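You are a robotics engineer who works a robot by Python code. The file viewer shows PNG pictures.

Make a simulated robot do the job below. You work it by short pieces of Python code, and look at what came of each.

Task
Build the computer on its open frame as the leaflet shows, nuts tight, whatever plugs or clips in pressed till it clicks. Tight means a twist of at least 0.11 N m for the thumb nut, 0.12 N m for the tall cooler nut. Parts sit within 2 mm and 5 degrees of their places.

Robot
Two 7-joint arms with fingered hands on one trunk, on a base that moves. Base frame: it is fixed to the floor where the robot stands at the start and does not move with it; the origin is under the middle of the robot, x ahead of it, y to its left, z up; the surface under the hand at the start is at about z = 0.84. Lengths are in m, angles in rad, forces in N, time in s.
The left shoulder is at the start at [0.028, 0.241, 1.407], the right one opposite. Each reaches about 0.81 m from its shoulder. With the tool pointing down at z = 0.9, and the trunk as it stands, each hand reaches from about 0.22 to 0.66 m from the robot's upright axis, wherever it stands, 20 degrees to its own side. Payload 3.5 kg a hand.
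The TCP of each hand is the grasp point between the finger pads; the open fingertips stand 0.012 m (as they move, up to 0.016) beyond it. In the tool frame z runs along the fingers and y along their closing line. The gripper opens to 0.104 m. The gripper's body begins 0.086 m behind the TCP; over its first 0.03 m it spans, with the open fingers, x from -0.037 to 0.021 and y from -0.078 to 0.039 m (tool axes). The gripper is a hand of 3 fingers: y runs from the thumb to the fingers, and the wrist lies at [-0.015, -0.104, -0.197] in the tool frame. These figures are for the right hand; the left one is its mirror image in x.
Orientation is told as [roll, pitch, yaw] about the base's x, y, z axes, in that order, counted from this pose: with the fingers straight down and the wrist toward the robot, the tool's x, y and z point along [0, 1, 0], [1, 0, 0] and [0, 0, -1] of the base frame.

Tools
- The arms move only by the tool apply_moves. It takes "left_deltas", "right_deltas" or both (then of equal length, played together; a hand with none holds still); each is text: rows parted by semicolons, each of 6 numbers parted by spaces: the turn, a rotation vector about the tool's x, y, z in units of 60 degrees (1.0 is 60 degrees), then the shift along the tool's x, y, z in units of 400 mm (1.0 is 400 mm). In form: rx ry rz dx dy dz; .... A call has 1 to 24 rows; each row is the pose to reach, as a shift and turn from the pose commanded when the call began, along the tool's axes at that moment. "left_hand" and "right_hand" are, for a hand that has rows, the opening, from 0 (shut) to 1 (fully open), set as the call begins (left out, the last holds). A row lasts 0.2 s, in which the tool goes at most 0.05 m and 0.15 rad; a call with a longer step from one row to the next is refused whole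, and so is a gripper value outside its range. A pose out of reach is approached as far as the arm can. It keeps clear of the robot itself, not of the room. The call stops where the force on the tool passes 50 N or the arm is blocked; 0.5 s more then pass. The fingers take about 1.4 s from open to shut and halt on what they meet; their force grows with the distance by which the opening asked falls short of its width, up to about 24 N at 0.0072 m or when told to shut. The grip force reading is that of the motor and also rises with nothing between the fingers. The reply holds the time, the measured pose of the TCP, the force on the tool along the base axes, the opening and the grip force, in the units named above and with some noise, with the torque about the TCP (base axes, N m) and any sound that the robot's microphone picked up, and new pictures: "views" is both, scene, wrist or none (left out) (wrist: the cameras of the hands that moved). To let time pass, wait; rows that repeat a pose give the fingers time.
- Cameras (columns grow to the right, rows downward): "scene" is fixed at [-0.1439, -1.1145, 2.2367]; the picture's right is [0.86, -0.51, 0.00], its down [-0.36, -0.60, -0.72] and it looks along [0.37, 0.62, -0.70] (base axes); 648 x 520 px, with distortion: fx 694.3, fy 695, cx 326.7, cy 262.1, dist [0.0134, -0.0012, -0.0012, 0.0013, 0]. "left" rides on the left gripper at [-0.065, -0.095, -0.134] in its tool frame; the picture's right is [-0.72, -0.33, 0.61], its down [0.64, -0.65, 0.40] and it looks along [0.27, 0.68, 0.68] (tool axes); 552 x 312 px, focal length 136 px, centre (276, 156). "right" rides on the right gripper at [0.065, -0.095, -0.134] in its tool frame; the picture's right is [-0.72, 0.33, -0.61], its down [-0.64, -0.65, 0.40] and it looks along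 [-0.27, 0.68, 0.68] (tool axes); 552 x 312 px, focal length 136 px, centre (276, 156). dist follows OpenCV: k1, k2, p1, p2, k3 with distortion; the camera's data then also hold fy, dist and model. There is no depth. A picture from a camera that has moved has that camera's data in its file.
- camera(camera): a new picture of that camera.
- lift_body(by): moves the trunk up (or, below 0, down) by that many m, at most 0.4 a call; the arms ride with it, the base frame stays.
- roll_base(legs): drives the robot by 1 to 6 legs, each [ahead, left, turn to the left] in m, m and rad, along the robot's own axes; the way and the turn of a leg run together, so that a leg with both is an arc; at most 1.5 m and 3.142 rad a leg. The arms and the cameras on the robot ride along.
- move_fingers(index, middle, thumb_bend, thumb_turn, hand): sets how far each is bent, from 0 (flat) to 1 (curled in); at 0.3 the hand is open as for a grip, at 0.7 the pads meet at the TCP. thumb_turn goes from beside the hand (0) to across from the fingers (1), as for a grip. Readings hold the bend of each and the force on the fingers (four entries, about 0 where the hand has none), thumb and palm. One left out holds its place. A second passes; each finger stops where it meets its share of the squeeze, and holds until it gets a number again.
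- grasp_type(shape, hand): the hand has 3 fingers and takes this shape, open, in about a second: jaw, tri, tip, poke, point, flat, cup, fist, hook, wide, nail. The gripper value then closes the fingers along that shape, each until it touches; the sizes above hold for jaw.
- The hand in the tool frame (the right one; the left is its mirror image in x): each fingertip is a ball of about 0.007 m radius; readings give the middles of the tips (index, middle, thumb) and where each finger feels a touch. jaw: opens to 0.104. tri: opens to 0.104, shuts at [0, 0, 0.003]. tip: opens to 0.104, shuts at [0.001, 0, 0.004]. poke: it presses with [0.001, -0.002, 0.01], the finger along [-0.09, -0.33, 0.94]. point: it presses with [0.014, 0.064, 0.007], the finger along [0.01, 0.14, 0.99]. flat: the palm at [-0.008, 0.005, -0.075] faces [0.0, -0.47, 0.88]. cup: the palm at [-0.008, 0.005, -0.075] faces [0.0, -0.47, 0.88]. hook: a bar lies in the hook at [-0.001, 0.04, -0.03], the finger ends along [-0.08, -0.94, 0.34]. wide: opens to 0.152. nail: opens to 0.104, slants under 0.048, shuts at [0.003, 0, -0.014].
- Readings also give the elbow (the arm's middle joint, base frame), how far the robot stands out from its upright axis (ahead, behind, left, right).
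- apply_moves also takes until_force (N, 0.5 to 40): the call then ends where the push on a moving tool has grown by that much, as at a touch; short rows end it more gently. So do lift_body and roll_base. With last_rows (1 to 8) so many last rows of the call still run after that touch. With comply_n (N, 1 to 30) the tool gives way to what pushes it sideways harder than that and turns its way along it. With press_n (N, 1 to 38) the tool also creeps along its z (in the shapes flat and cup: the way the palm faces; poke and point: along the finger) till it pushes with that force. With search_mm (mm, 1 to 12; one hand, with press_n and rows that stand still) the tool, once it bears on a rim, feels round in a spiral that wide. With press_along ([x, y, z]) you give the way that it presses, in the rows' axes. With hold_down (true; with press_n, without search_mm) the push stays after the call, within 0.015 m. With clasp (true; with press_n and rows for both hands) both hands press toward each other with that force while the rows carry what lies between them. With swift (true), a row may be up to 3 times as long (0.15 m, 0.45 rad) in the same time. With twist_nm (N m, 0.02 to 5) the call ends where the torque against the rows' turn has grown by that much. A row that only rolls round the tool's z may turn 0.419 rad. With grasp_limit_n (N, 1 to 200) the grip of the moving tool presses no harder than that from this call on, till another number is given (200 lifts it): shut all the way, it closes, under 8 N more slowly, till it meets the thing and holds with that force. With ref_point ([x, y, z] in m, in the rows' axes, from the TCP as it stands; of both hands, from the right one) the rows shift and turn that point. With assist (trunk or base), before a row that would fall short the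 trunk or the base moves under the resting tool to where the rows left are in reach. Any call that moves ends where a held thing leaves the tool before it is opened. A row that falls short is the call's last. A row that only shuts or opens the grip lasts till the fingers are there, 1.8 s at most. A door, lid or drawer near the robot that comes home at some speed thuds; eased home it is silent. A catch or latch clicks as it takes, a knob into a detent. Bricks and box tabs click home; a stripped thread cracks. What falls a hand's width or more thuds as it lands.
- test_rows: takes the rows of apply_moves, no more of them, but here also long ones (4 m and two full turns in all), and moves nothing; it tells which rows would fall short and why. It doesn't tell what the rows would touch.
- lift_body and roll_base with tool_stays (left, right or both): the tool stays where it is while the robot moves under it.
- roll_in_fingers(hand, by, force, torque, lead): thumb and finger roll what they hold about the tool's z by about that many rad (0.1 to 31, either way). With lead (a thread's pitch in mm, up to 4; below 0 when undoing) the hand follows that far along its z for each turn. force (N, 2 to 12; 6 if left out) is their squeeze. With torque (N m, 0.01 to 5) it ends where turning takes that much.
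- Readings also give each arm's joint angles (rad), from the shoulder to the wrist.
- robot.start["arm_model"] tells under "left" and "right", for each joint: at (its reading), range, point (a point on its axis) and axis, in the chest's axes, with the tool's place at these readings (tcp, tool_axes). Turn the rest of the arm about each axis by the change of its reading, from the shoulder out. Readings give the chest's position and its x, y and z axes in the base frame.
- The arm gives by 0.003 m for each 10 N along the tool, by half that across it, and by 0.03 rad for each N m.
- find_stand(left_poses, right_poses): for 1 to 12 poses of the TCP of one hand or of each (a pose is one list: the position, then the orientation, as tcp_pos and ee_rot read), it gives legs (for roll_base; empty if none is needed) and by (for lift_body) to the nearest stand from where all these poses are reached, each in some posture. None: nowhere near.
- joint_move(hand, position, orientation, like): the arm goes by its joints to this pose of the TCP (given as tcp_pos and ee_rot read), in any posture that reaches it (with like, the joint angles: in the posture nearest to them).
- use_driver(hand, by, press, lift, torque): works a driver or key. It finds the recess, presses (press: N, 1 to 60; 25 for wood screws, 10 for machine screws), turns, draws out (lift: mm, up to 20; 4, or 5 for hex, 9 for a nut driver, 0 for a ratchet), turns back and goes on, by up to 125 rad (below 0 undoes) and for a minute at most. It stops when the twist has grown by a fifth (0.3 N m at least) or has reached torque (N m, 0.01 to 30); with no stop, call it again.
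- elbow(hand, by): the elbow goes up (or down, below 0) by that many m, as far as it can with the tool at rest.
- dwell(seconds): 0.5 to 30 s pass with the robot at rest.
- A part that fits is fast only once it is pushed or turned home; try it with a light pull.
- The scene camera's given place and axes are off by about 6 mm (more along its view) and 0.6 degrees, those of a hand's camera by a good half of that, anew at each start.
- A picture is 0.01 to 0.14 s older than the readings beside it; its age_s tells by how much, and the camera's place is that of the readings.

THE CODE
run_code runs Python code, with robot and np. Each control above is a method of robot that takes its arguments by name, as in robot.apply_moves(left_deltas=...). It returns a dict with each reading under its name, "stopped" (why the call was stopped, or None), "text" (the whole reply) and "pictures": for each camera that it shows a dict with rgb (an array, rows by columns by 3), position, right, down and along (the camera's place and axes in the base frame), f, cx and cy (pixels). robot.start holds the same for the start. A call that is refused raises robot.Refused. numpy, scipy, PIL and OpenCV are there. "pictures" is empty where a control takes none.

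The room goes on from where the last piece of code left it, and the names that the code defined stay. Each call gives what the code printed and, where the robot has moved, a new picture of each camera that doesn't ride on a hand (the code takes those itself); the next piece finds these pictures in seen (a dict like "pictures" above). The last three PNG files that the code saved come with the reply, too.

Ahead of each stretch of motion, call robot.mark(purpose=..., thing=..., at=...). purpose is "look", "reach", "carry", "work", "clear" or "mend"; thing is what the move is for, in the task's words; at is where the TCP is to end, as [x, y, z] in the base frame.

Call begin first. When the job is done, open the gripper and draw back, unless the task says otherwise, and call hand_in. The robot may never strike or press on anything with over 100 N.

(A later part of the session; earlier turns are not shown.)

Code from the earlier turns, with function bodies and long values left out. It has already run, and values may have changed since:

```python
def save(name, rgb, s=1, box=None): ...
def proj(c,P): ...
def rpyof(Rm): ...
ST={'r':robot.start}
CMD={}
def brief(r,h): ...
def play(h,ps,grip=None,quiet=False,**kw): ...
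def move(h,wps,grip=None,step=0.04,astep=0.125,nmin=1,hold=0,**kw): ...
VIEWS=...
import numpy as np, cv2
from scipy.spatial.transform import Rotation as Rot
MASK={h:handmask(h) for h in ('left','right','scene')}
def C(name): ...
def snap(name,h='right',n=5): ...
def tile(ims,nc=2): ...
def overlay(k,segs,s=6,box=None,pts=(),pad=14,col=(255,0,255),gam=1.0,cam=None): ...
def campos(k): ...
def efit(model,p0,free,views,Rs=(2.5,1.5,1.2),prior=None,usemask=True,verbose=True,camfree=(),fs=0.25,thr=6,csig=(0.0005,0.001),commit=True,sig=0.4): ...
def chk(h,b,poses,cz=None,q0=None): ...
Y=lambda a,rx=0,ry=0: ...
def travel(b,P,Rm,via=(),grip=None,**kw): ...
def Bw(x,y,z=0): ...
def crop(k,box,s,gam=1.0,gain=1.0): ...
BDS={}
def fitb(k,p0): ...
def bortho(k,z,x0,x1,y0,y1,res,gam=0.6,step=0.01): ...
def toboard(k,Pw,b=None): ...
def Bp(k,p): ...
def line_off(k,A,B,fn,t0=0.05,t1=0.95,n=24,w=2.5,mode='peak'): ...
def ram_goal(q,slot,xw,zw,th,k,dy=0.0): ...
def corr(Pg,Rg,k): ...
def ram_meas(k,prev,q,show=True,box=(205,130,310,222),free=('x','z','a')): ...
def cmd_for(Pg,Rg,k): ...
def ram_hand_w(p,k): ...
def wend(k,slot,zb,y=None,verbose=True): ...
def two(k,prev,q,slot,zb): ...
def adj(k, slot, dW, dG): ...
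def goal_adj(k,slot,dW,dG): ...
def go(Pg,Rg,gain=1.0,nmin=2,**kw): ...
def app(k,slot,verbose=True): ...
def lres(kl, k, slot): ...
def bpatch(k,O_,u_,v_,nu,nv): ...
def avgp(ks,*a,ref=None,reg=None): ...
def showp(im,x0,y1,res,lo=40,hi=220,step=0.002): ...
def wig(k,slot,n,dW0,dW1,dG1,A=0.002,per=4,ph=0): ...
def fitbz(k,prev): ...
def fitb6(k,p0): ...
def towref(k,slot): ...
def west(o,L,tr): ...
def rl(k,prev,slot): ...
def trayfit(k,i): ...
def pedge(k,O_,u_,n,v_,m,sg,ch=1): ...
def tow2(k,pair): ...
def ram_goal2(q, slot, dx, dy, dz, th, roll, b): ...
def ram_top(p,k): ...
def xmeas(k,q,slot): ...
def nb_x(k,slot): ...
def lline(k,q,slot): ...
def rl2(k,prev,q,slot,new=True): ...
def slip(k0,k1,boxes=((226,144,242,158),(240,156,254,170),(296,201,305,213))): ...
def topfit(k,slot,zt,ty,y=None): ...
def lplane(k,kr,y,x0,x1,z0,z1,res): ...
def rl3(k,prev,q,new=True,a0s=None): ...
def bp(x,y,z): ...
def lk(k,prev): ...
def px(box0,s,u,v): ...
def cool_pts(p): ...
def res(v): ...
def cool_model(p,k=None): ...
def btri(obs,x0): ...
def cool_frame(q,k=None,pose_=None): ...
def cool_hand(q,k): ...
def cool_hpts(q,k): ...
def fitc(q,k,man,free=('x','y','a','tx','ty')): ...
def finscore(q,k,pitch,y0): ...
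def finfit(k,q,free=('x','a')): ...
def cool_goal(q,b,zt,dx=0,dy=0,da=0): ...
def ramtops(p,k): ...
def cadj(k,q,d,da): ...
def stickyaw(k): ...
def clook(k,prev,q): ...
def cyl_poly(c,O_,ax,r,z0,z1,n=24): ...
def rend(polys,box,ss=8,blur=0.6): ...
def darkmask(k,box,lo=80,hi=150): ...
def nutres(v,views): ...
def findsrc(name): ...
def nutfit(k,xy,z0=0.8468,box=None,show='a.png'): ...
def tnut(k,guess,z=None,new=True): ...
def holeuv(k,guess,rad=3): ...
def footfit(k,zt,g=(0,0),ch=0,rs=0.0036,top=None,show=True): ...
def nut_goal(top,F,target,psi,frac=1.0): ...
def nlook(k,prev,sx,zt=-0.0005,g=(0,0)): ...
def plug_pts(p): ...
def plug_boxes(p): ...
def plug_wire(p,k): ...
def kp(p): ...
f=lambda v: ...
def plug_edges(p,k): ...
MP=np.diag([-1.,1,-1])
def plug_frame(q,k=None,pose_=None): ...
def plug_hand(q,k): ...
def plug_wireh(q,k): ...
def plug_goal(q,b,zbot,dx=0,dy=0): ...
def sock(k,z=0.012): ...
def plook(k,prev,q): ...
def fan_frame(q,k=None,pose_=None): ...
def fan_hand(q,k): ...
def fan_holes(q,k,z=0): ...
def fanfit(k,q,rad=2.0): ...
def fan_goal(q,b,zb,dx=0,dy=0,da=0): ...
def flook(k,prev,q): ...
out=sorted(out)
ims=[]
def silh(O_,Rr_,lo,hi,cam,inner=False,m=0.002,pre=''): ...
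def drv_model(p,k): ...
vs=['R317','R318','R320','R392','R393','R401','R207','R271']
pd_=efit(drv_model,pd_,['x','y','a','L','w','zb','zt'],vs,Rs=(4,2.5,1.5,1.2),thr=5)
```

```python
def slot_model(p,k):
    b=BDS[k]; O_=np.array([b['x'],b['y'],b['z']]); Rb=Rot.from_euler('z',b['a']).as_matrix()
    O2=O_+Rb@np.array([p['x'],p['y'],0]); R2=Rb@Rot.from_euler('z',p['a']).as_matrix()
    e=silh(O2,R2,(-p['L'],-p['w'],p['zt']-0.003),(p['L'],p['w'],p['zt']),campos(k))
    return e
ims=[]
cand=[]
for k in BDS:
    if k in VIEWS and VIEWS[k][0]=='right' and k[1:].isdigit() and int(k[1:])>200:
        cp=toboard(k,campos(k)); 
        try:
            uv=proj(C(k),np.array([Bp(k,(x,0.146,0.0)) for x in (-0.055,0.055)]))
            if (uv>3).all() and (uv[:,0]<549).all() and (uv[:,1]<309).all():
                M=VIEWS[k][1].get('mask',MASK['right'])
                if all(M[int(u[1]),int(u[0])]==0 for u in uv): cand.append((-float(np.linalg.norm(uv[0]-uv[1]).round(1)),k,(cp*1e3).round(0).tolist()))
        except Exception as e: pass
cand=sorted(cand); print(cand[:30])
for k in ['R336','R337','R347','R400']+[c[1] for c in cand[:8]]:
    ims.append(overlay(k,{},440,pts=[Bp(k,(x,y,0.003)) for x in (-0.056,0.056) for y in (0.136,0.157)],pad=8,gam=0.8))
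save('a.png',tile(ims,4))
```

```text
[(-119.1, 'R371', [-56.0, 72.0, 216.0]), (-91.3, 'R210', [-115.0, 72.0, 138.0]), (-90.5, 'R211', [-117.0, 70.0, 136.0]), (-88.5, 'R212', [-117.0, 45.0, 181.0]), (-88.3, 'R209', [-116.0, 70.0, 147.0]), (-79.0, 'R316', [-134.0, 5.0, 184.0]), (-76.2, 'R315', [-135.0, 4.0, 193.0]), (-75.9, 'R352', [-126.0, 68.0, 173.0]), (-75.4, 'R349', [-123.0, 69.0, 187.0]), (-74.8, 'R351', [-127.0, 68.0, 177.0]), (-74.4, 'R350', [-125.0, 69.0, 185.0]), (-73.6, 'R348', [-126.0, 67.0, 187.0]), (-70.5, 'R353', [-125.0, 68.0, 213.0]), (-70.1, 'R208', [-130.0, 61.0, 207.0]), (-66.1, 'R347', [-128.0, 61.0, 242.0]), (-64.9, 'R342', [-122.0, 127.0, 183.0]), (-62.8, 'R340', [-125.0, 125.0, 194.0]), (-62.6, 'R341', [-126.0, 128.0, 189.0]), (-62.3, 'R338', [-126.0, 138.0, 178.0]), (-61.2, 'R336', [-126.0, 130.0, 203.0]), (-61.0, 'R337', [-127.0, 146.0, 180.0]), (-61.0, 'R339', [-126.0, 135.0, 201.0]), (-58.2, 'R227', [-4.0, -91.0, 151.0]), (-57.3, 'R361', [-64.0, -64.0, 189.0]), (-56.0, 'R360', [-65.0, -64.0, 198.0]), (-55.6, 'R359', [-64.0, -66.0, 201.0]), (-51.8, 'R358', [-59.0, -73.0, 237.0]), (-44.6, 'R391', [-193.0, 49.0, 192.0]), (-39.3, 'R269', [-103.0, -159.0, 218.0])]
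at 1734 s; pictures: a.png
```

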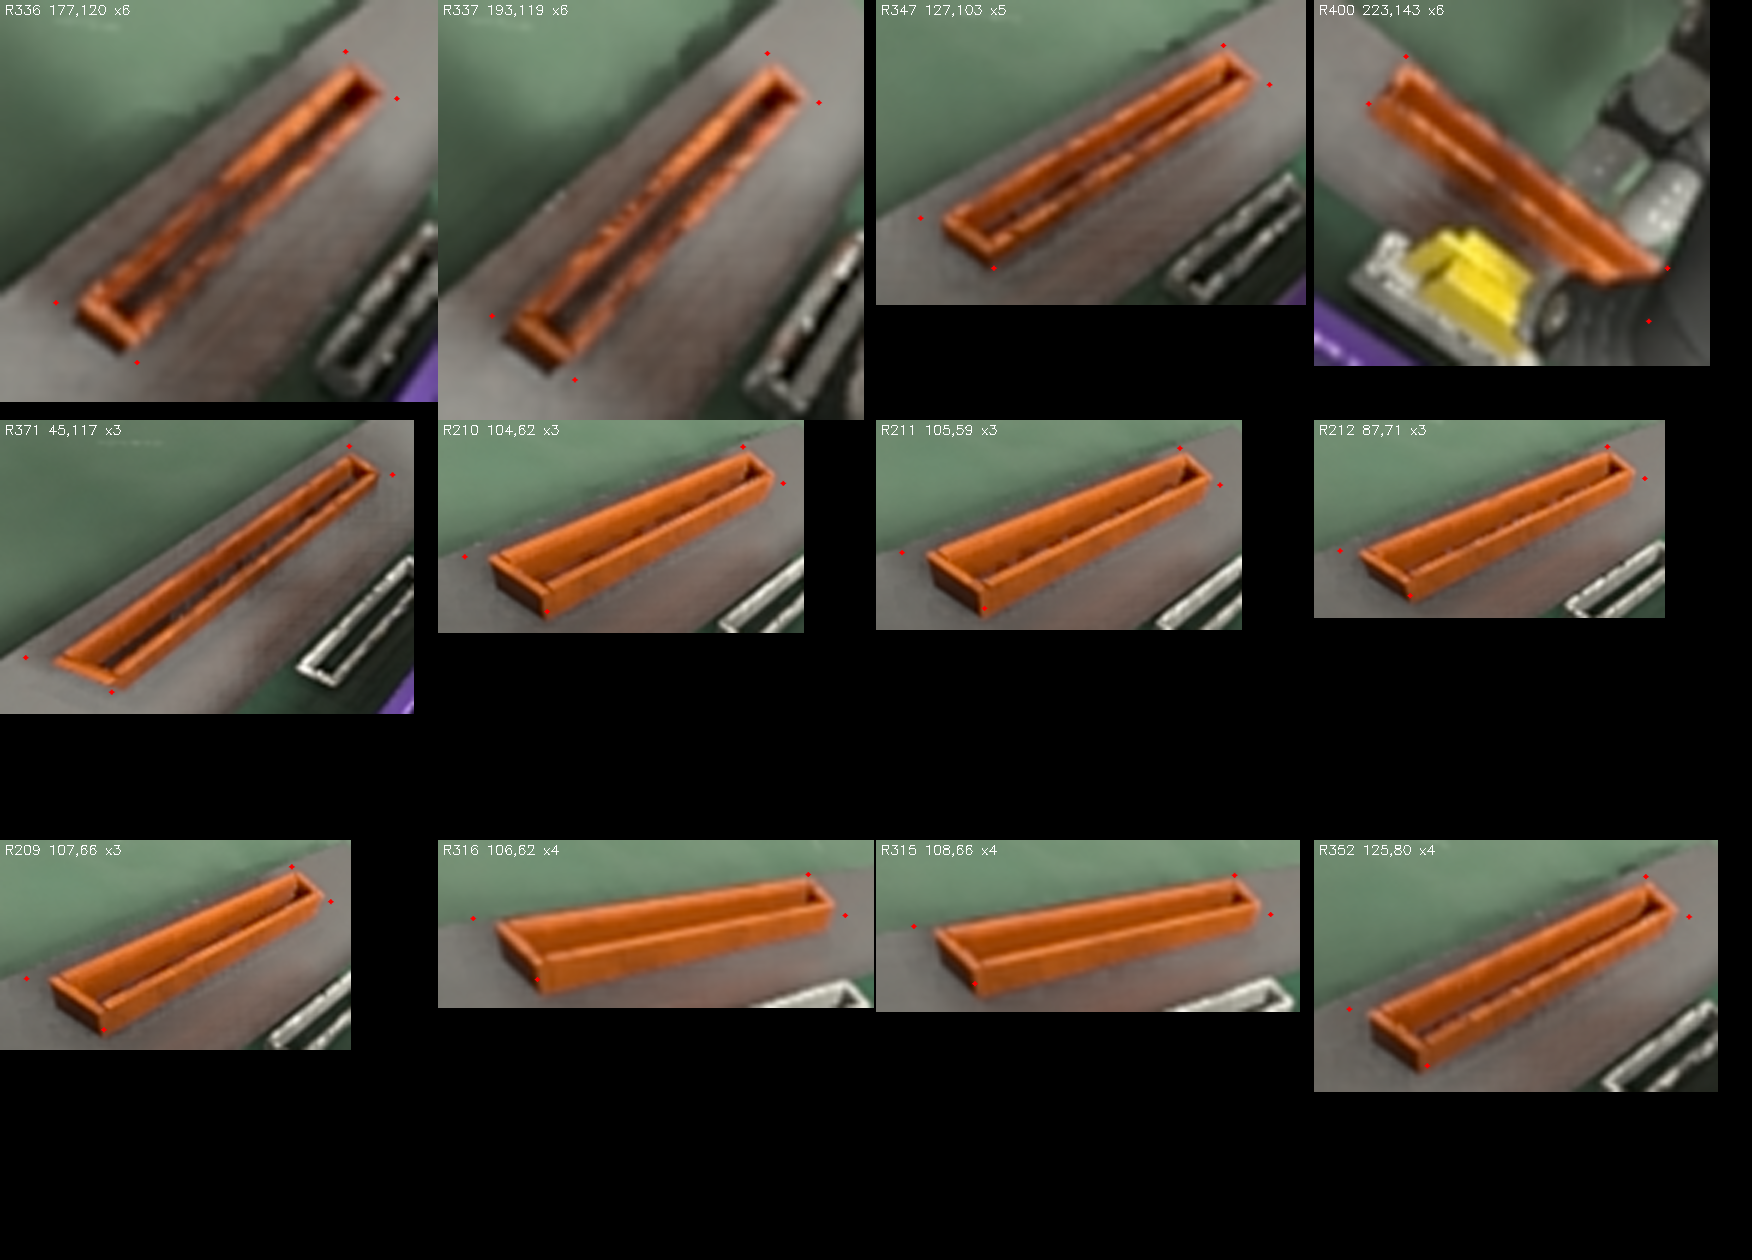

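```python
def slot_model(p,k):
    b=BDS[k]; O_=np.array([b['x'],b['y'],b['z']]); Rb=Rot.from_euler('z',b['a']).as_matrix()
    O2=O_+Rb@np.array([p['x'],p['y'],0]); R2=Rb@Rot.from_euler('z',p['a']).as_matrix()
    e=silh(O2,R2,(-p['L'],-p['w'],p['zb']),(p['L'],p['w'],p['zt']),campos(k))
    return {n:(v[0],v[1],(0.7,0,-0.7)) for n,v in e.items()}
ps_=dict(x=0.0,y=0.1465,a=0.0,L=0.054,w=0.007,zb=-0.010,zt=0.003)
vs=['R371','R210','R211','R212','R209','R316','R315','R352','R347','R336','R337','R400']
ps_=efit(slot_model,ps_,['x','y','a','L','w','zb','zt'],vs,Rs=(3,2,1.5,1.2),thr=5)
save('a.png',tile([overlay(k,slot_model(ps_,k),440,gam=0.8,pad=8,col=(0,255,255)) for k in vs],4))
for k in vs:
    p=efit(slot_model,ps_,['x','y'],[k],Rs=(2,1.2),thr=5,verbose=False); print(k,round(p['x']*1e3,1),round(p['y']*1e3,1))
```

```text
n 885 med px 0.146 x=0.0003(0.1) y=0.1464(0.1) a=0.0023(0.7) L=0.0532(0.1) w=0.0071(0.1) zb=-0.0080(0.2) zt=0.0053(0.1)
R371 0.3 145.7
R210 0.4 146.2
R211 0.4 146.2
R212 -0.7 146.6
R209 0.4 146.3
R316 0.5 146.4
R315 0.3 146.5
R352 -1.0 146.6
R347 1.1 147.3
R336 0.6 146.4
R337 2.7 146.6
R400 -0.9 147.2
at 1734 s; pictures: a.png
```

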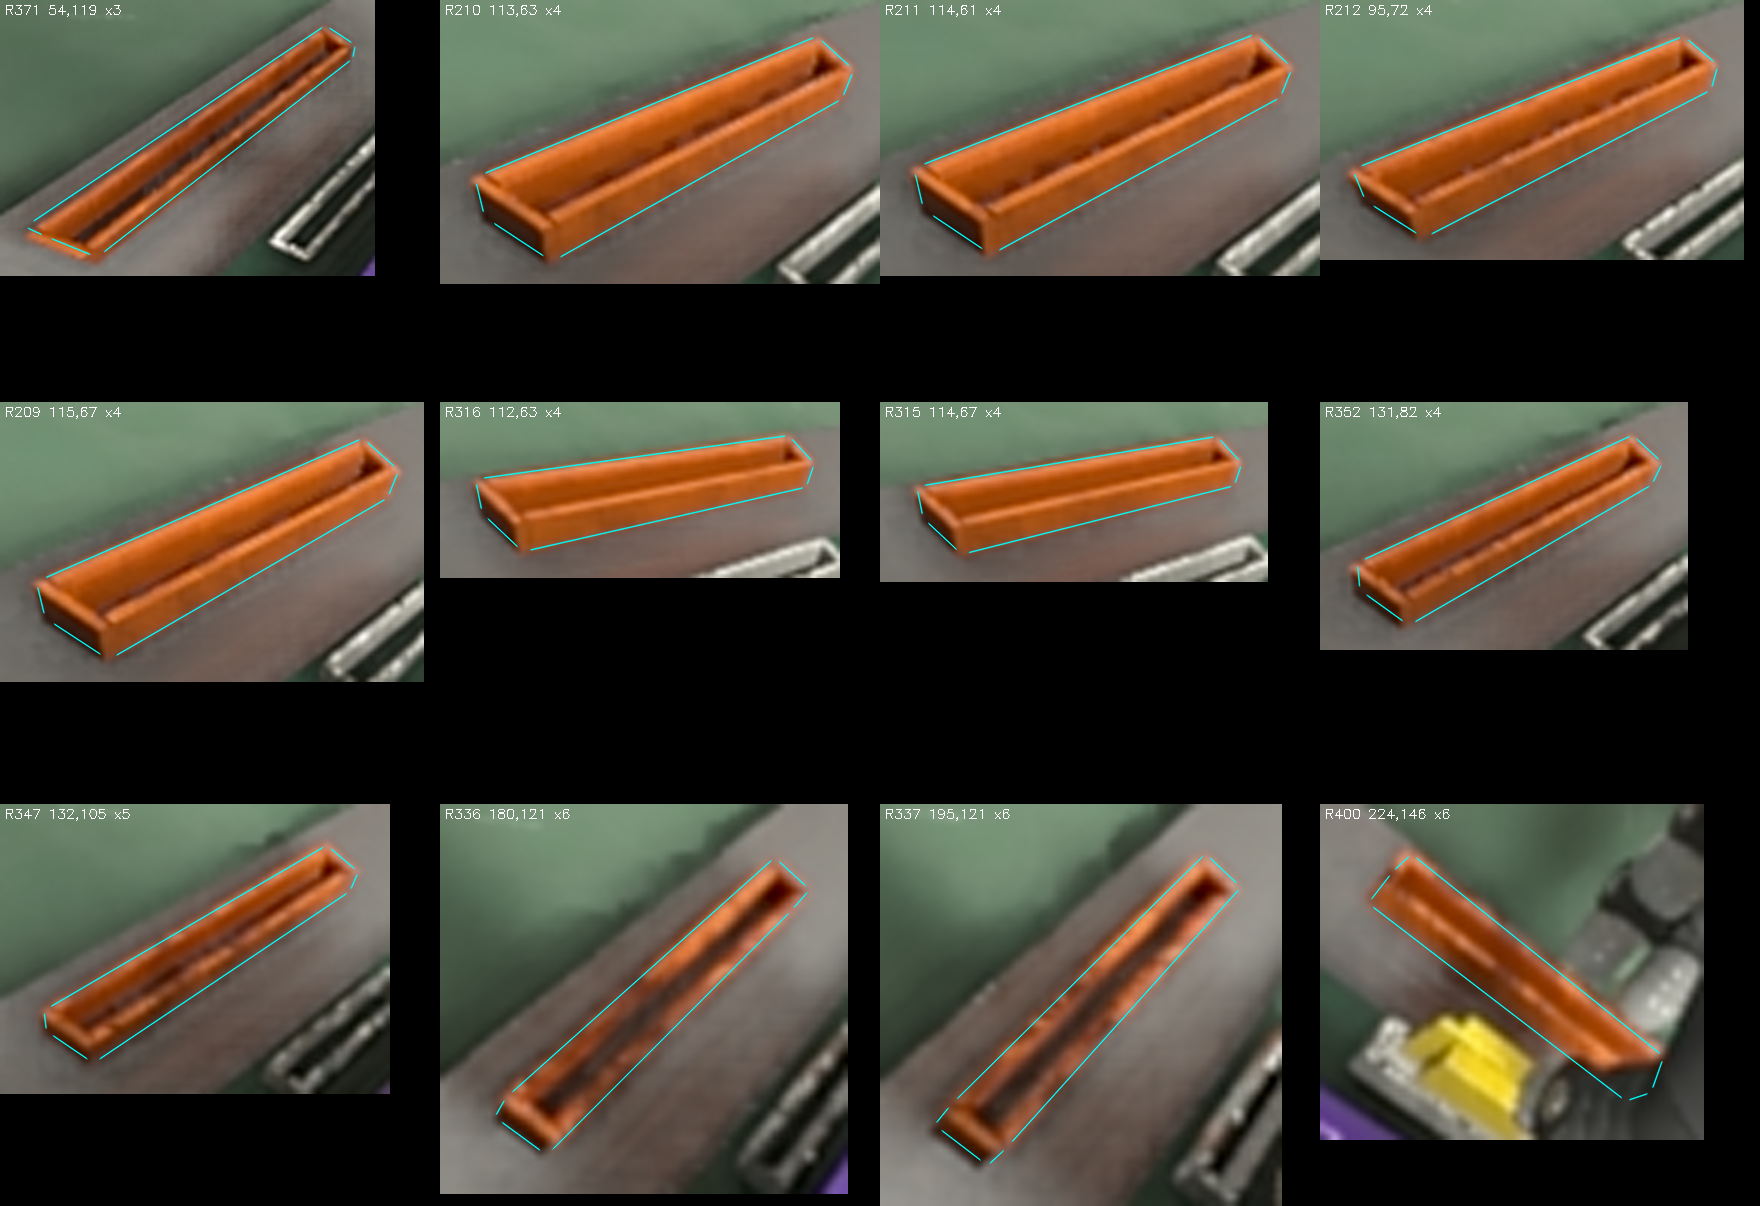

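```python
DRV=np.array([0.4664,0.0385,0.8946]); print(Bw(0,0.1464,0.039)); print('left',ST['r']['left_tcp_pos'])
for b in [(0.04,0.2,0.1),(0.04,0.3,0.15),(0.04,0.36,0.2),(0.04,0.42,0.2)]:
    print(b); chk('right',b,[(DRV+[0,0,0.07],Y(1.56)),(DRV,Y(1.56))])
for b in [(0.04,0.67,0.21),(0.04,0.72,0.21),(0.04,0.72,0.3),(0.04,0.78,0.21)]:
    print(b); chk('right',b,[(Bw(0,0.1464,0.1),Y(1.59)),(Bw(0,0.1464,0.035),Y(1.59))])
```

```text
[0.5967 0.7453 0.9022]
left [0.3128, 1.0094, 1.0502]
(0.04, 0.2, 0.1)
   [0.466 0.038 0.965] err 0.0 [ 0.51  0.67 -0.42  1.79  1.35 -1.53 -0.88] marg 0.48 elb [ 0.25 -0.2   1.08]
   [0.466 0.038 0.895] err 0.0 [ 0.43  0.63 -0.46  1.66  1.28 -1.4  -1.03] marg 0.6 elb [ 0.23 -0.19  1.06]
(0.04, 0.3, 0.15)
   [0.466 0.038 0.965] err 0.0 [ 0.3   0.87 -0.14  1.74  1.51 -1.57 -1.09] marg 0.44 elb [ 0.22 -0.15  1.1 ]
   [0.466 0.038 0.895] err 0.0 [ 0.24  0.8  -0.2   1.61  1.44 -1.46 -1.24] marg 0.55 elb [ 0.21 -0.13  1.08]
(0.04, 0.36, 0.2)
   [0.466 0.038 0.965] err 0.0 [ 0.12  0.88  0.16  1.67  1.52 -1.69 -1.25] marg 0.31 elb [ 0.21 -0.09  1.1 ]
   [0.466 0.038 0.895] err 0.0 [ 0.09  0.8   0.1   1.54  1.44 -1.59 -1.41] marg 0.42 elb [ 0.2  -0.08  1.08]
(0.04, 0.42, 0.2)
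   [0.466 0.038 0.965] err 0.0 [ 0.11  0.91  0.26  1.51  1.53 -1.78 -1.42] marg 0.23 elb [ 0.21 -0.04  1.11]
   [0.466 0.038 0.895] err 0.0 [ 0.1   0.84  0.19  1.37  1.45 -1.67 -1.57] marg 0.33 elb [ 0.2  -0.02  1.09]
(0.04, 0.67, 0.21)
   [0.597 0.745 0.963] err 0.0 [ 1.02  0.08 -0.64  0.88  1.1  -1.35 -0.97] marg 0.48 elb [0.38 0.49 1.14]
   [0.597 0.745 0.898] err 0.0 [ 0.99  0.02 -0.64  0.66  1.11 -1.22 -1.15] marg 0.42 elb [0.37 0.51 1.13]
(0.04, 0.72, 0.21)
   [0.597 0.745 0.963] err 0.0 [ 0.95  0.21 -0.6   1.03  1.14 -1.41 -0.98] marg 0.59 elb [0.38 0.5  1.13]
   [0.597 0.745 0.898] err 0.0 [ 0.91  0.16 -0.61  0.86  1.13 -1.29 -1.13] marg 0.56 elb [0.37 0.51 1.11]
(0.04, 0.72, 0.3)
   [0.597 0.745 0.963] err 0.0 [ 0.87  0.34 -0.55  1.2   1.15 -1.43 -0.9 ] marg 0.58 elb [0.39 0.49 1.11]
   [0.597 0.745 0.898] err 0.0 [ 0.81  0.3  -0.57  1.05  1.14 -1.3  -1.04] marg 0.7 elb [0.38 0.5  1.1 ]
(0.04, 0.78, 0.21)
   [0.597 0.745 0.963] err 0.0 [ 0.89  0.34 -0.55  1.14  1.2  -1.47 -1.01] marg 0.54 elb [0.37 0.52 1.12]
   [0.597 0.745 0.898] err 0.0 [ 0.84  0.3  -0.57  0.98  1.19 -1.35 -1.16] marg 0.66 elb [0.36 0.53 1.1 ]
at 1734 s; pictures: none, as the robot has not moved
```

```python
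Pc,Rc=CMD['right']
robot.mark(purpose="clear",thing="fan",at=[0.5675,0.602,0.955])
r=play('right',[(Pc+np.array([0,0,-0.003]),Rc)]*2+[(Pc+np.array([0,0,0.008]),Rc),(Pc+np.array([0,0,0.03]),Rc)],grip=0.95)
snap('R409')
robot.mark(purpose="reach",thing="drive",at=[float(v) for v in DRV])
r=travel((0.04,0.30,0.15),np.array([DRV[0],DRV[1],0.952]),Y(np.pi/2-0.011),via=[(Pc+np.array([-0.01,-0.02,0.04]),Rc)],grip=0.3)
brief(r,'right'); snap('R410')
p=efit(drv_model,pd_,['x','y'],['R410'],Rs=(4,2.5,1.5),thr=5)
BDS['R409']=dict(BDS['R408'])
save('a.png',tile([bortho('R409',0.0588,-0.11,0.05,-0.07,0.08,0.00025,gam=0.7),overlay('R410',drv_model(p,'R410'),640,gam=0.8,pad=25)],2))
```

```text
t 1734.8 stop: None | P [0.567  0.6012 0.9522] rpy [0.001 0.    1.598] F [-0.9, -0.5, 1.0] T [0.02, 0.0, 0.01] w 0.0967 gf 0.0 [0.0, 0.0, 0.1, 0.0, 0.0, 0.1]
    right joints allow a turn about the tool's z of : [2.793, -2.094]
base [0.0392, 0.3071, 0.142] stop None
    right P [0.4638 0.0423 0.9526] rpy [ 0.001 -0.001  1.557] F [0.3, 0.2, 0.5] T [-0.06, 0.0, -0.04] w 0.0296 gf 0.0 [0.0, 0.0, 0.1, 0.1, 0.0, 0.1]
t 1738.7 stop: None | P [0.4638 0.0423 0.9526] rpy [ 0.001 -0.001  1.557] F [0.3, 0.2, 0.5] T [-0.06, 0.0, -0.04] w 0.0296 gf 0.0 [0.0, 0.0, 0.1, 0.1, 0.0, 0.1]
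n 24 med px 0.069 x=0.4658(0.2) y=0.0391(0.2)
at 1739 s; pictures: scene, a.png
```

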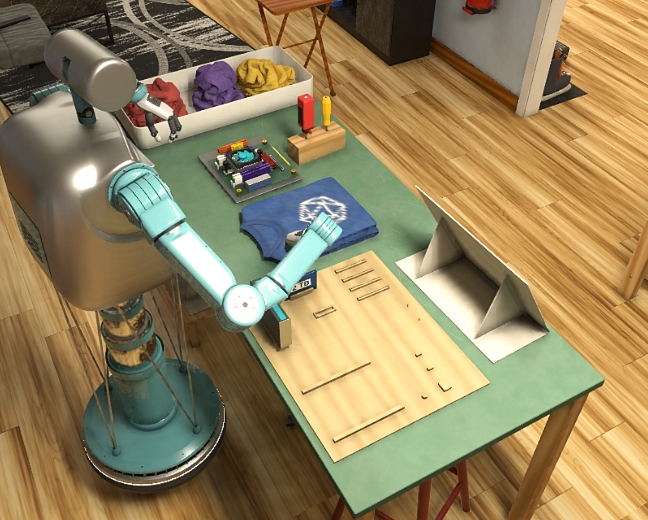

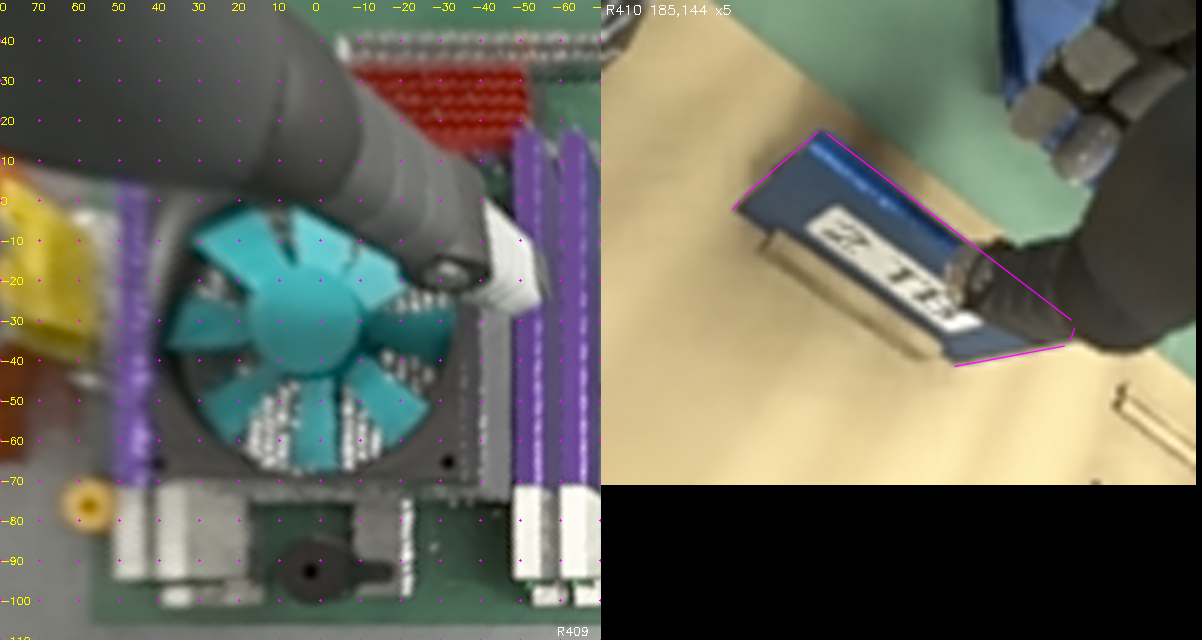

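```python
RD=Y(np.pi/2-0.011); Pd=np.array([0.4655,0.039,0.8946])
r=move('right',[(Pd+np.array([0,0,0.036]),RD)],step=0.02,quiet=True)
r=move('right',[(Pd,RD)],step=0.009,until_force=4)
if not r['stopped']:
    snap('R411')
    r=play('right',[(Pd,RD)]*3,grip=0.0,grasp_limit_n=18)
    print(r['right_fingertips']); snap('R412')
    save('a.png',tile([overlay(k,drv_model(pd_,k),700,gam=0.7,pad=20) for k in ('R411','R412')],2))
```

```text
t 1742.0 stop: None | P [0.4659 0.0386 0.894 ] rpy [ 0.001 -0.001  1.557] F [-0.6, 0.2, 0.8] T [-0.02, -0.02, 0.01] w 0.0296 gf 0.1 [0.0, 0.0, 0.1, 0.0, 0.0, 0.1]
    right joints allow a turn about the tool's z of : [3.142, -2.443]
t 1744.3 stop: None | P [0.4659 0.0387 0.8939] rpy [ 0.001 -0.001  1.557] F [-0.5, 1.7, 0.2] T [0.0, -0.01, 0.03] w 0.0044 gf 17.5 [10.3, 5.4, 0.1, 0.1, 15.3, 0.1]
    left_mean force : [-0.02, -0.01, 0.0]
    right_mean force : [-0.17, 0.17, 0.3]
    right_touch : [[0.0065, 0.0023, 0.0026], [-0.0129, 0.003, 0.0029], [0.0, -0.004, 0.0011]]
    right joints allow a turn about the tool's z of : [3.142, -2.443]
[[0.0062, 0.0059, 0.0031], [-0.0111, 0.0083, 0.0026], [-0.0004, -0.0095, 0.0016]]
at 1744 s; pictures: scene, a.png
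```

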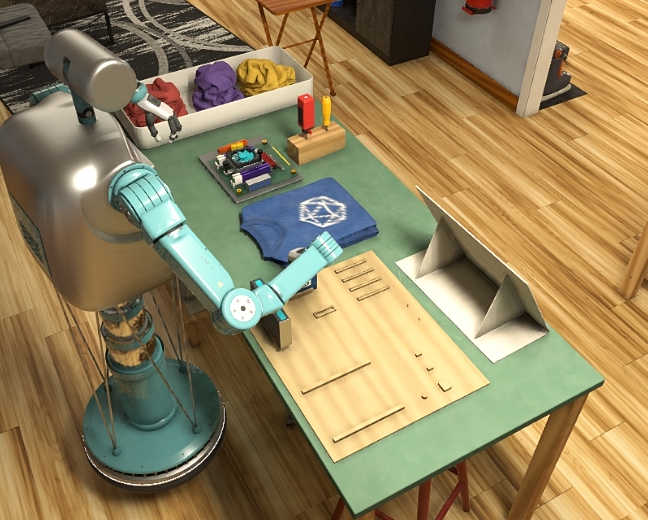

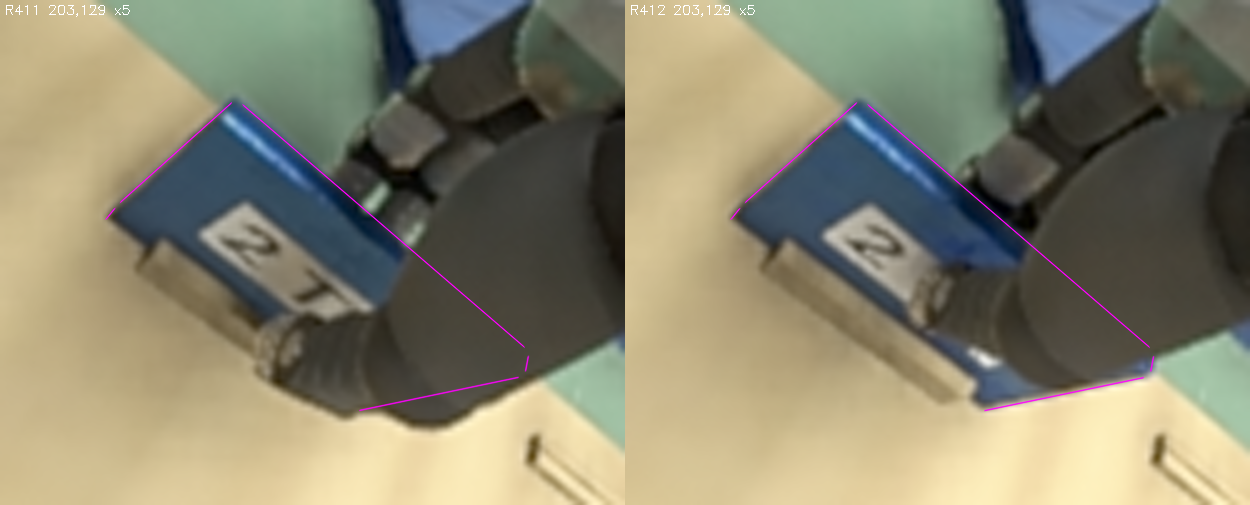

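```python
PS=Bw(0,0.1464,0.039)
robot.mark(purpose="carry",thing="drive",at=[float(v) for v in PS])
r=move('right',[(Pd+np.array([0,0,0.022]),RD)],step=0.008,until_force=7)
if not r['stopped']:
    snap('R413')
    r=travel((0.04,0.73,0.25),np.array([PS[0],PS[1]+0.004,0.99]),Y(np.pi/2+0.021),via=[(Pd+np.array([0.01,0.005,0.07]),RD)],step=0.03)
    brief(r,'right'); snap('R414'); fitb('R414',BDS['R408'])
    print({n:round(float(BDS['R414'][n]),4) for n in 'xya'})
    save('a.png',tile([crop('R413',(190,120,330,240),6,0.7),crop('R414',(190,120,330,240),6,0.7)],2))
```

```text
t 1745.7 stop: None | P [0.466  0.0393 0.9157] rpy [ 0.001 -0.001  1.557] F [0.8, -0.1, -0.6] T [-0.02, -0.02, 0.0] w 0.0043 gf 18.3 [10.4, 5.4, 0.0, 0.0, 15.7, 0.1]
    right_touch : [[0.0064, 0.003, 0.0033], [-0.0115, 0.0026, 0.0025], [-0.0004, -0.0039, 0.0015]]
    right joints allow a turn about the tool's z of : [2.967, -2.443]
base [0.0383, 0.7412, 0.248] stop None
    right P [0.5986 0.753  0.9878] rpy [0.001 0.    1.593] F [0.4, -0.6, -1.6] T [0.01, 0.0, 0.01] w 0.0042 gf 18.2 [9.6, 5.5, 0.0, 0.1, 15.4, 0.0]
t 1751.3 stop: None | P [0.5986 0.753  0.9878] rpy [0.001 0.    1.593] F [0.4, -0.6, -1.6] T [0.01, 0.0, 0.01] w 0.0042 gf 18.2 [9.6, 5.5, 0.0, 0.1, 15.4, 0.0]
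    right_touch : [[0.0058, 0.0032, 0.0035], [-0.0117, 0.0033, 0.0029], [0.0002, -0.0036, 0.0016]]
{'x': 0.5977, 'y': 0.6026, 'a': 0.02}
at 1751 s; pictures: scene, a.png
```

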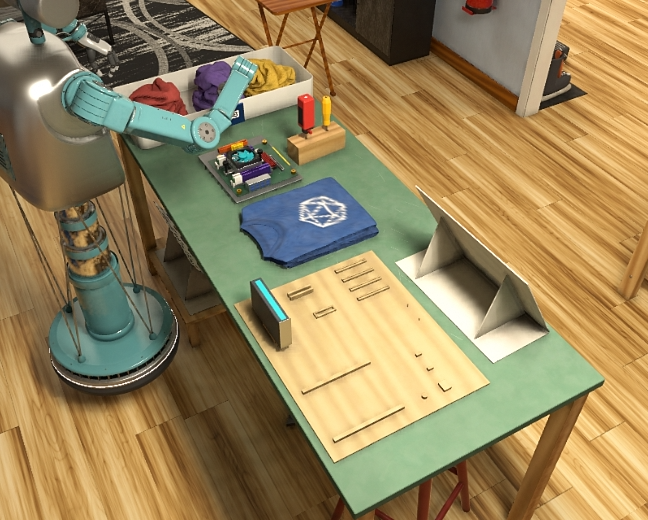

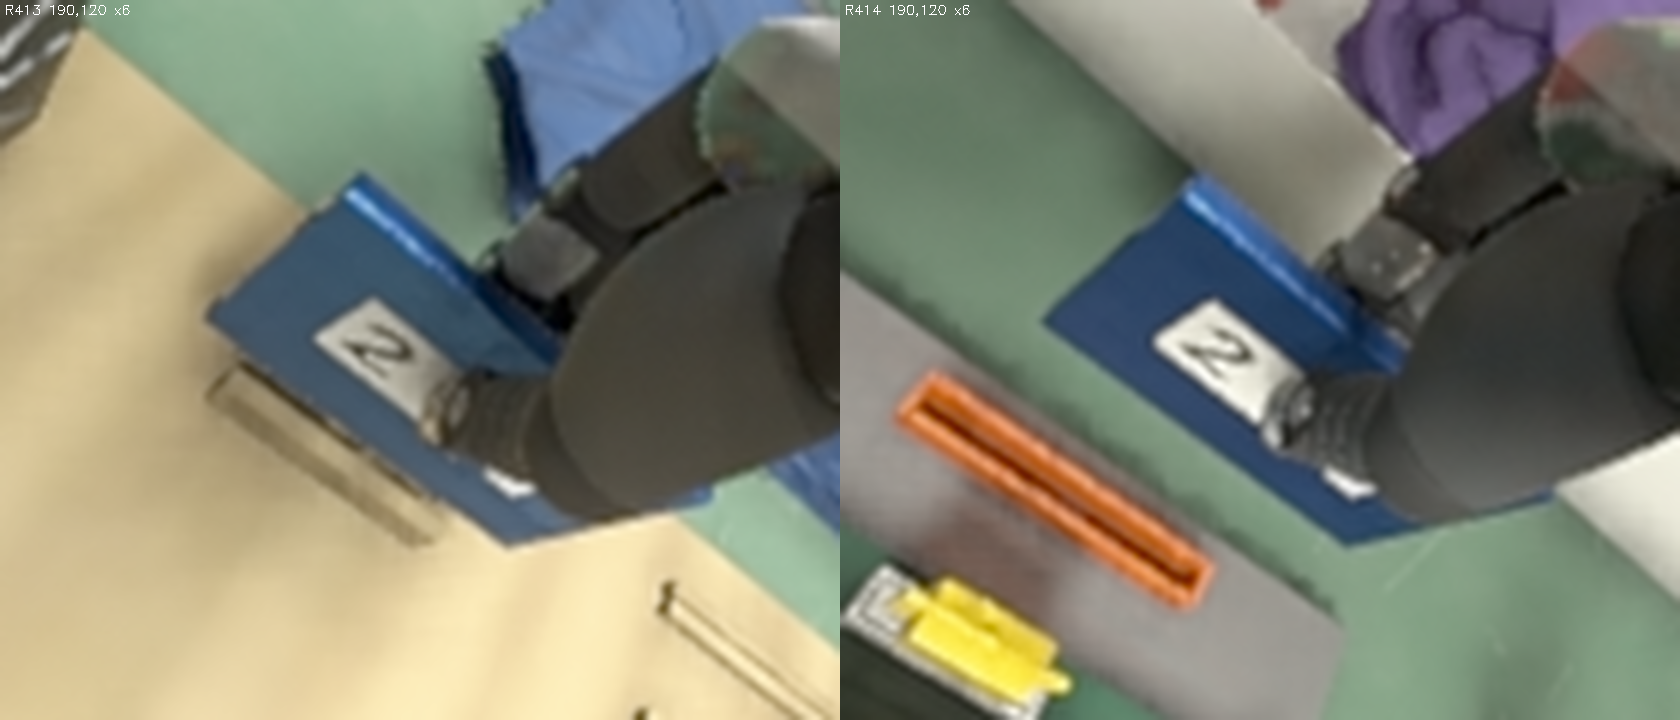

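```python
def drv_hand(q,k):
    O_,Rr_=fan_frame(q,k); W=lambda *v:O_+Rr_@np.array(v); L=q['L']; w=q['w']; H=q['H']   # origin: middle of the bottom face
    return {'bot':(W(-L+0.003,-w,0),W(L-0.004,-w,0)),'near':(W(-L,w,0.003),W(-L,w,H-0.003)),'top':(W(-L+0.002,w,H),W(-0.02,w,H)),'far':(W(L,-w,0.003),W(L,-w,0.022)),'far2':(W(L,-w,H-0.012),W(L,-w,H-0.002))}
qd=dict(x=0,y=-0.0003,z=0.0475,tx=0,ty=0,a=0,L=0.0495,w=0.0035,H=0.07)
pri={'y':(-0.0003,0.002),'z':(0.0475,0.0006),'tx':(0,0.03),'ty':(0,0.02),'a':(0,0.02)}
def drvfit(k,q,free=['x','y','z','tx','ty','a'],Rs=(2.5,1.5,1.2)):
    return efit(drv_hand,q,free,[k],Rs=Rs,thr=5,usemask=False,prior=pri)
qd3=drvfit('R413',qd); qd=drvfit('R414',qd3)
def slot_here(k,keep=None):
    f=(lambda p,k_:{n:v for n,v in slot_model(p,k_).items() if keep is None or n in keep})
    return efit(f,ps_,['x','y','a'],[k],Rs=(4,2.5,1.5,1.2),thr=5,usemask=False)
s4=slot_here('R414')
save('a.png',tile([overlay('R413',drv_hand(qd3,'R413'),8,box=(200,135,320,230),gam=0.7),overlay('R414',{**drv_hand(qd,'R414'),**slot_model(s4,'R414')},8,box=(195,135,320,230),gam=0.7,col=(0,255,255))],2))
```

```text
n 62 med px 0.157 x=-0.0011(0.3) y=-0.0010(0.2) z=0.0473(0.4) tx=0.0208(3.8) ty=-0.0002(6.1) a=-0.0154(4.7)
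n 62 med px 0.038 x=-0.0011(0.2) y=-0.0002(0.2) z=0.0476(0.4) tx=0.0096(3.4) ty=-0.0047(5.3) a=-0.0070(4.0)
n 62 med px 0.069 x=-0.0009(0.4) y=0.1441(0.1) a=0.0051(3.1)
at 1751 s; pictures: a.png
```

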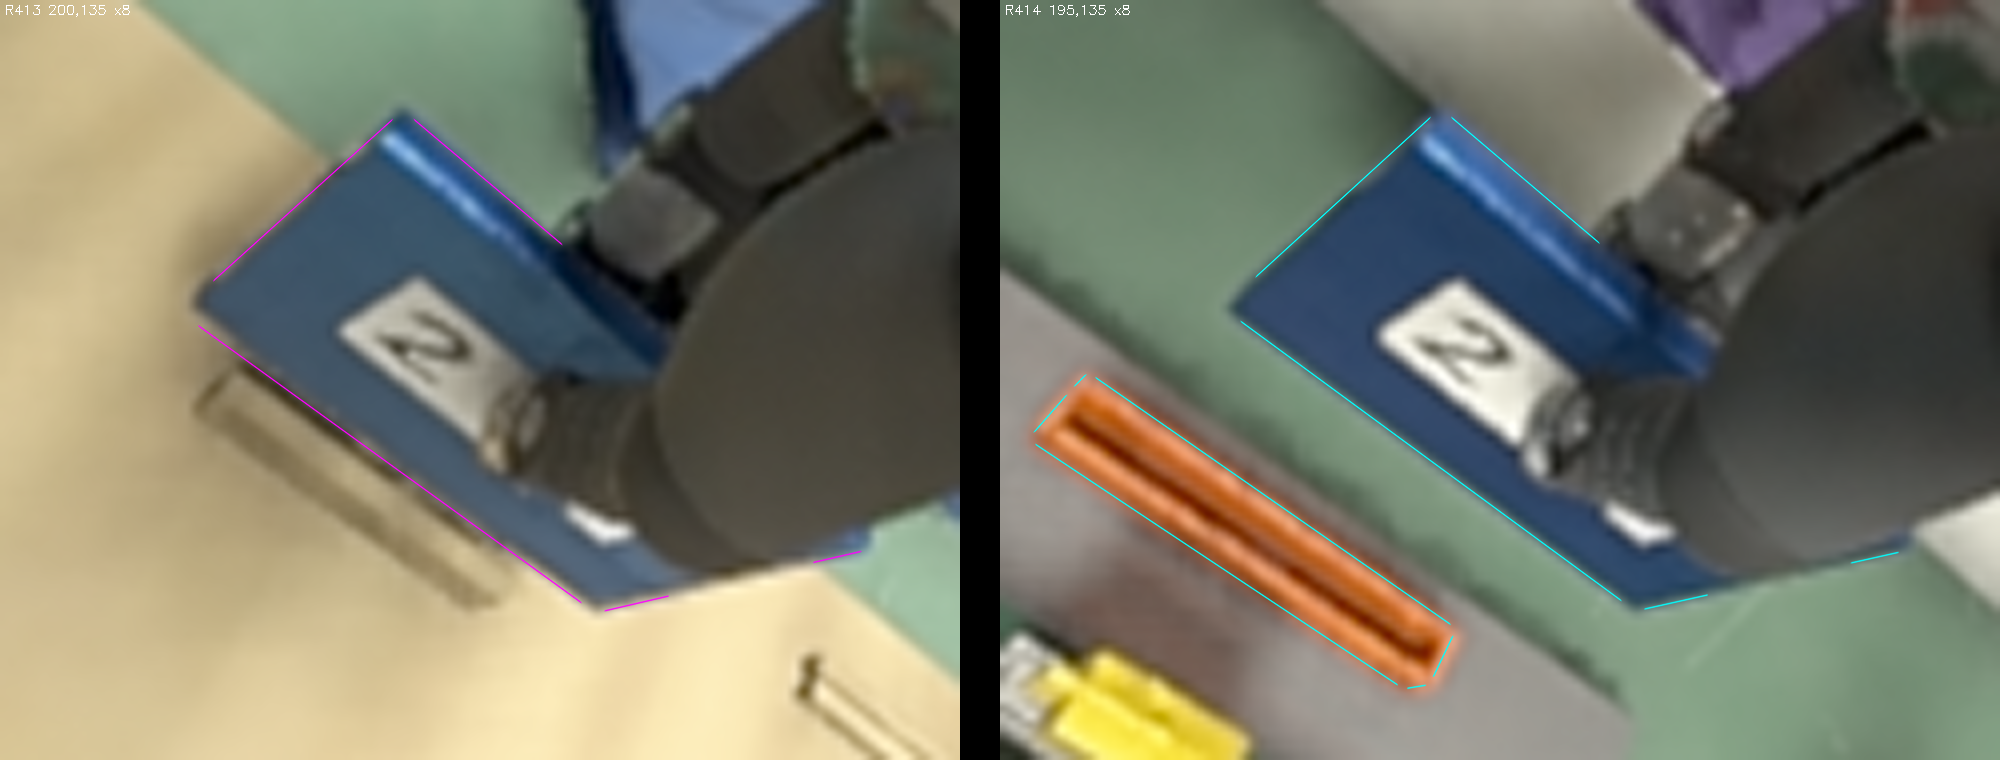

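```python
def slot_frame(k,s):
    b=BDS[k]; Rb=Rot.from_euler('z',b['a']).as_matrix(); return np.array([b['x'],b['y'],b['z']])+Rb@np.array([s['x'],s['y'],0]),Rb@Rot.from_euler('z',s['a']).as_matrix()
def drv_goal(q,Os,Rs_,zb):
    Rm=Rs_@(Rot.from_euler('xyz',[q['tx'],q['ty'],q['a']]).as_matrix()@MP).T
    return Os+np.array([0,0,zb])-Rm@np.array([q['x'],q['y'],q['z']]),Rm
Os,Rs_=slot_frame('R414',s4); print(Os,np.arctan2(Rs_[1,0],Rs_[0,0]))
Rs_=Rot.from_euler('z',0.023).as_matrix()
Pg,Rg=drv_goal(qd,Os,Rs_,0.0095); print(Pg,rpyof(Rg))
r=move('right',[(Pg+np.array([0,0,0.016]),Rg)],step=0.025,quiet=True)
r=move('right',[(Pg,Rg)],step=0.008,until_force=4)
def dlook(k,prev,q,keep=('x00','y00','z00','z10','y01')):
    snap(k); BDS[k]=dict(BDS[prev]); q=drvfit(k,q); 
    save('a.png',overlay(k,{**drv_hand(q,k),**slot_model(s4,k)},11,box=(200,135,320,230),gam=0.7,col=(0,255,255)))
    return q
qd=dlook('R415','R414',qd); print(list(slot_model(s4,'R415')))
```

```text
[0.5939 0.7467 0.8632] 0.025130064547787396
[0.5931 0.7464 0.9204] [ 0.0048 -0.0096  1.5868]
t 1754.0 stop: None | P [0.5932 0.7475 0.9186] rpy [ 0.004 -0.013  1.585] F [0.6, -0.9, -0.1] T [-0.02, -0.02, 0.03] w 0.0042 gf 17.6 [9.7, 5.6, 0.0, 0.0, 15.3, 0.0]
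    right_touch : [[0.0068, 0.0024, 0.0032], [-0.0106, 0.0033, 0.0035], [0.0001, -0.0042, 0.003]]
    right joints allow a turn about the tool's z of : [3.142, -0.698]
n 61 med px 0.096 x=-0.0012(0.3) y=-0.0010(0.2) z=0.0473(0.4) tx=0.0252(3.6) ty=0.0083(5.9) a=-0.0232(4.6)
['x00', 'x11', 'y00', 'y11', 'z01', 'z10']
at 1754 s; pictures: scene, a.png
```

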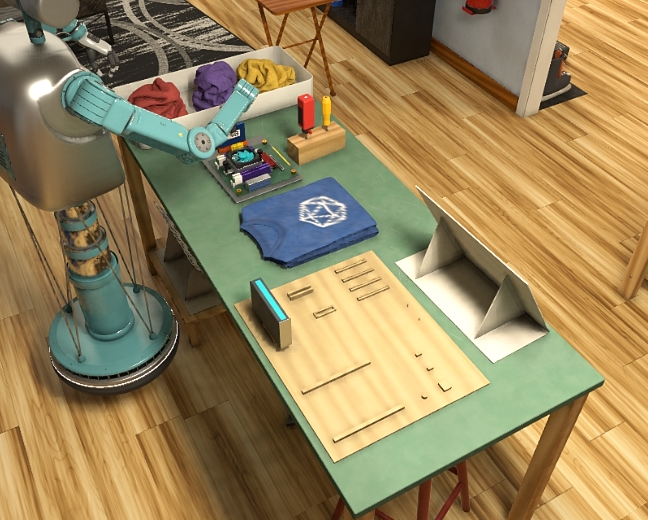

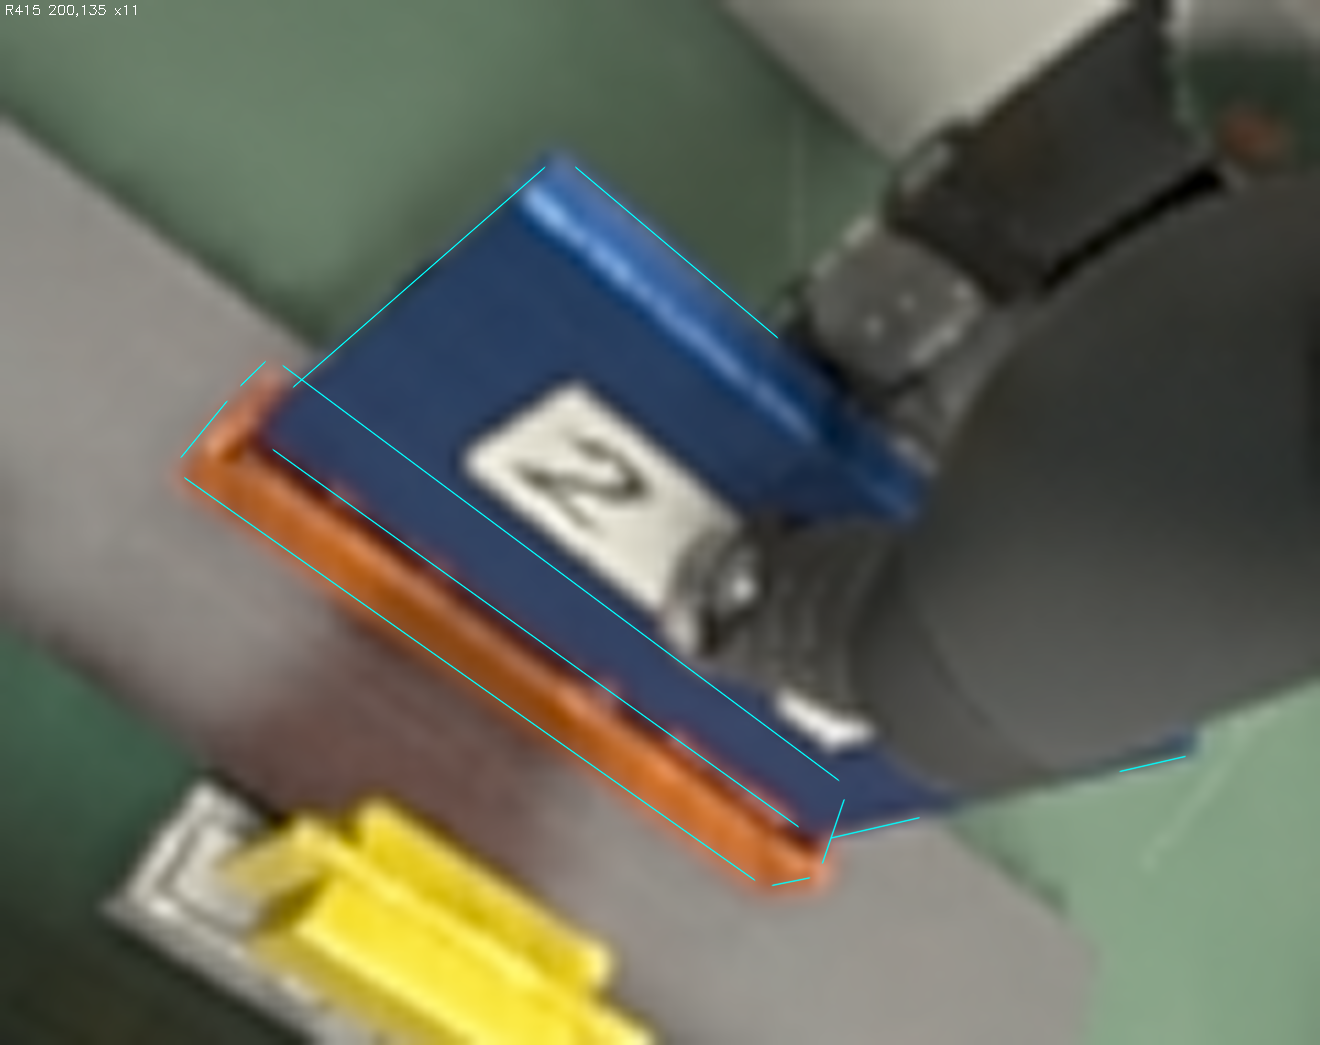

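```python
def drel(k,q,s):
    Os,Rs_=slot_frame(k,s); O_,Rr_=fan_frame(q,k)
    for n,v in {'near':(-0.05,0,0),'far':(0.05,0,0),'topmid':(0,0,0.07)}.items(): print('  ',n,(Rs_.T@(O_+Rr_@np.array(v)-Os)*1e3).round(1))
def slot_here(k,s0,keep=None,free=('x','y','a')):
    f=(lambda p,k_:{n:v for n,v in slot_model(p,k_).items() if keep is None or n in keep})
    return efit(f,s0,list(free),[k],Rs=(2.5,1.5,1.2),thr=5,usemask=False)
s5=slot_here('R415',s4,('x00','y00','z01','z10'))
drel('R415',qd,s5); drel('R415',qd,s4)
save('a.png',tile([bortho('R415',0.0053,-0.062,0.062,0.128,0.165,0.00012,gam=0.7,step=0.005),bortho('R414',0.0053,-0.062,0.062,0.128,0.165,0.00012,gam=0.7,step=0.005)],2))
```

```text
n 38 med px 0.066 x=-0.0003(0.3) y=0.1433(0.1) a=0.0067(3.4)
   near [-50.1  -0.4   8.4]
   far [49.9  0.7  7.1]
   topmid [ 0.8  1.1 77.7]
   near [-49.4  -1.3   8.4]
   far [50.6 -0.1  7.1]
   topmid [ 1.5  0.2 77.7]
at 1754 s; pictures: a.png
```

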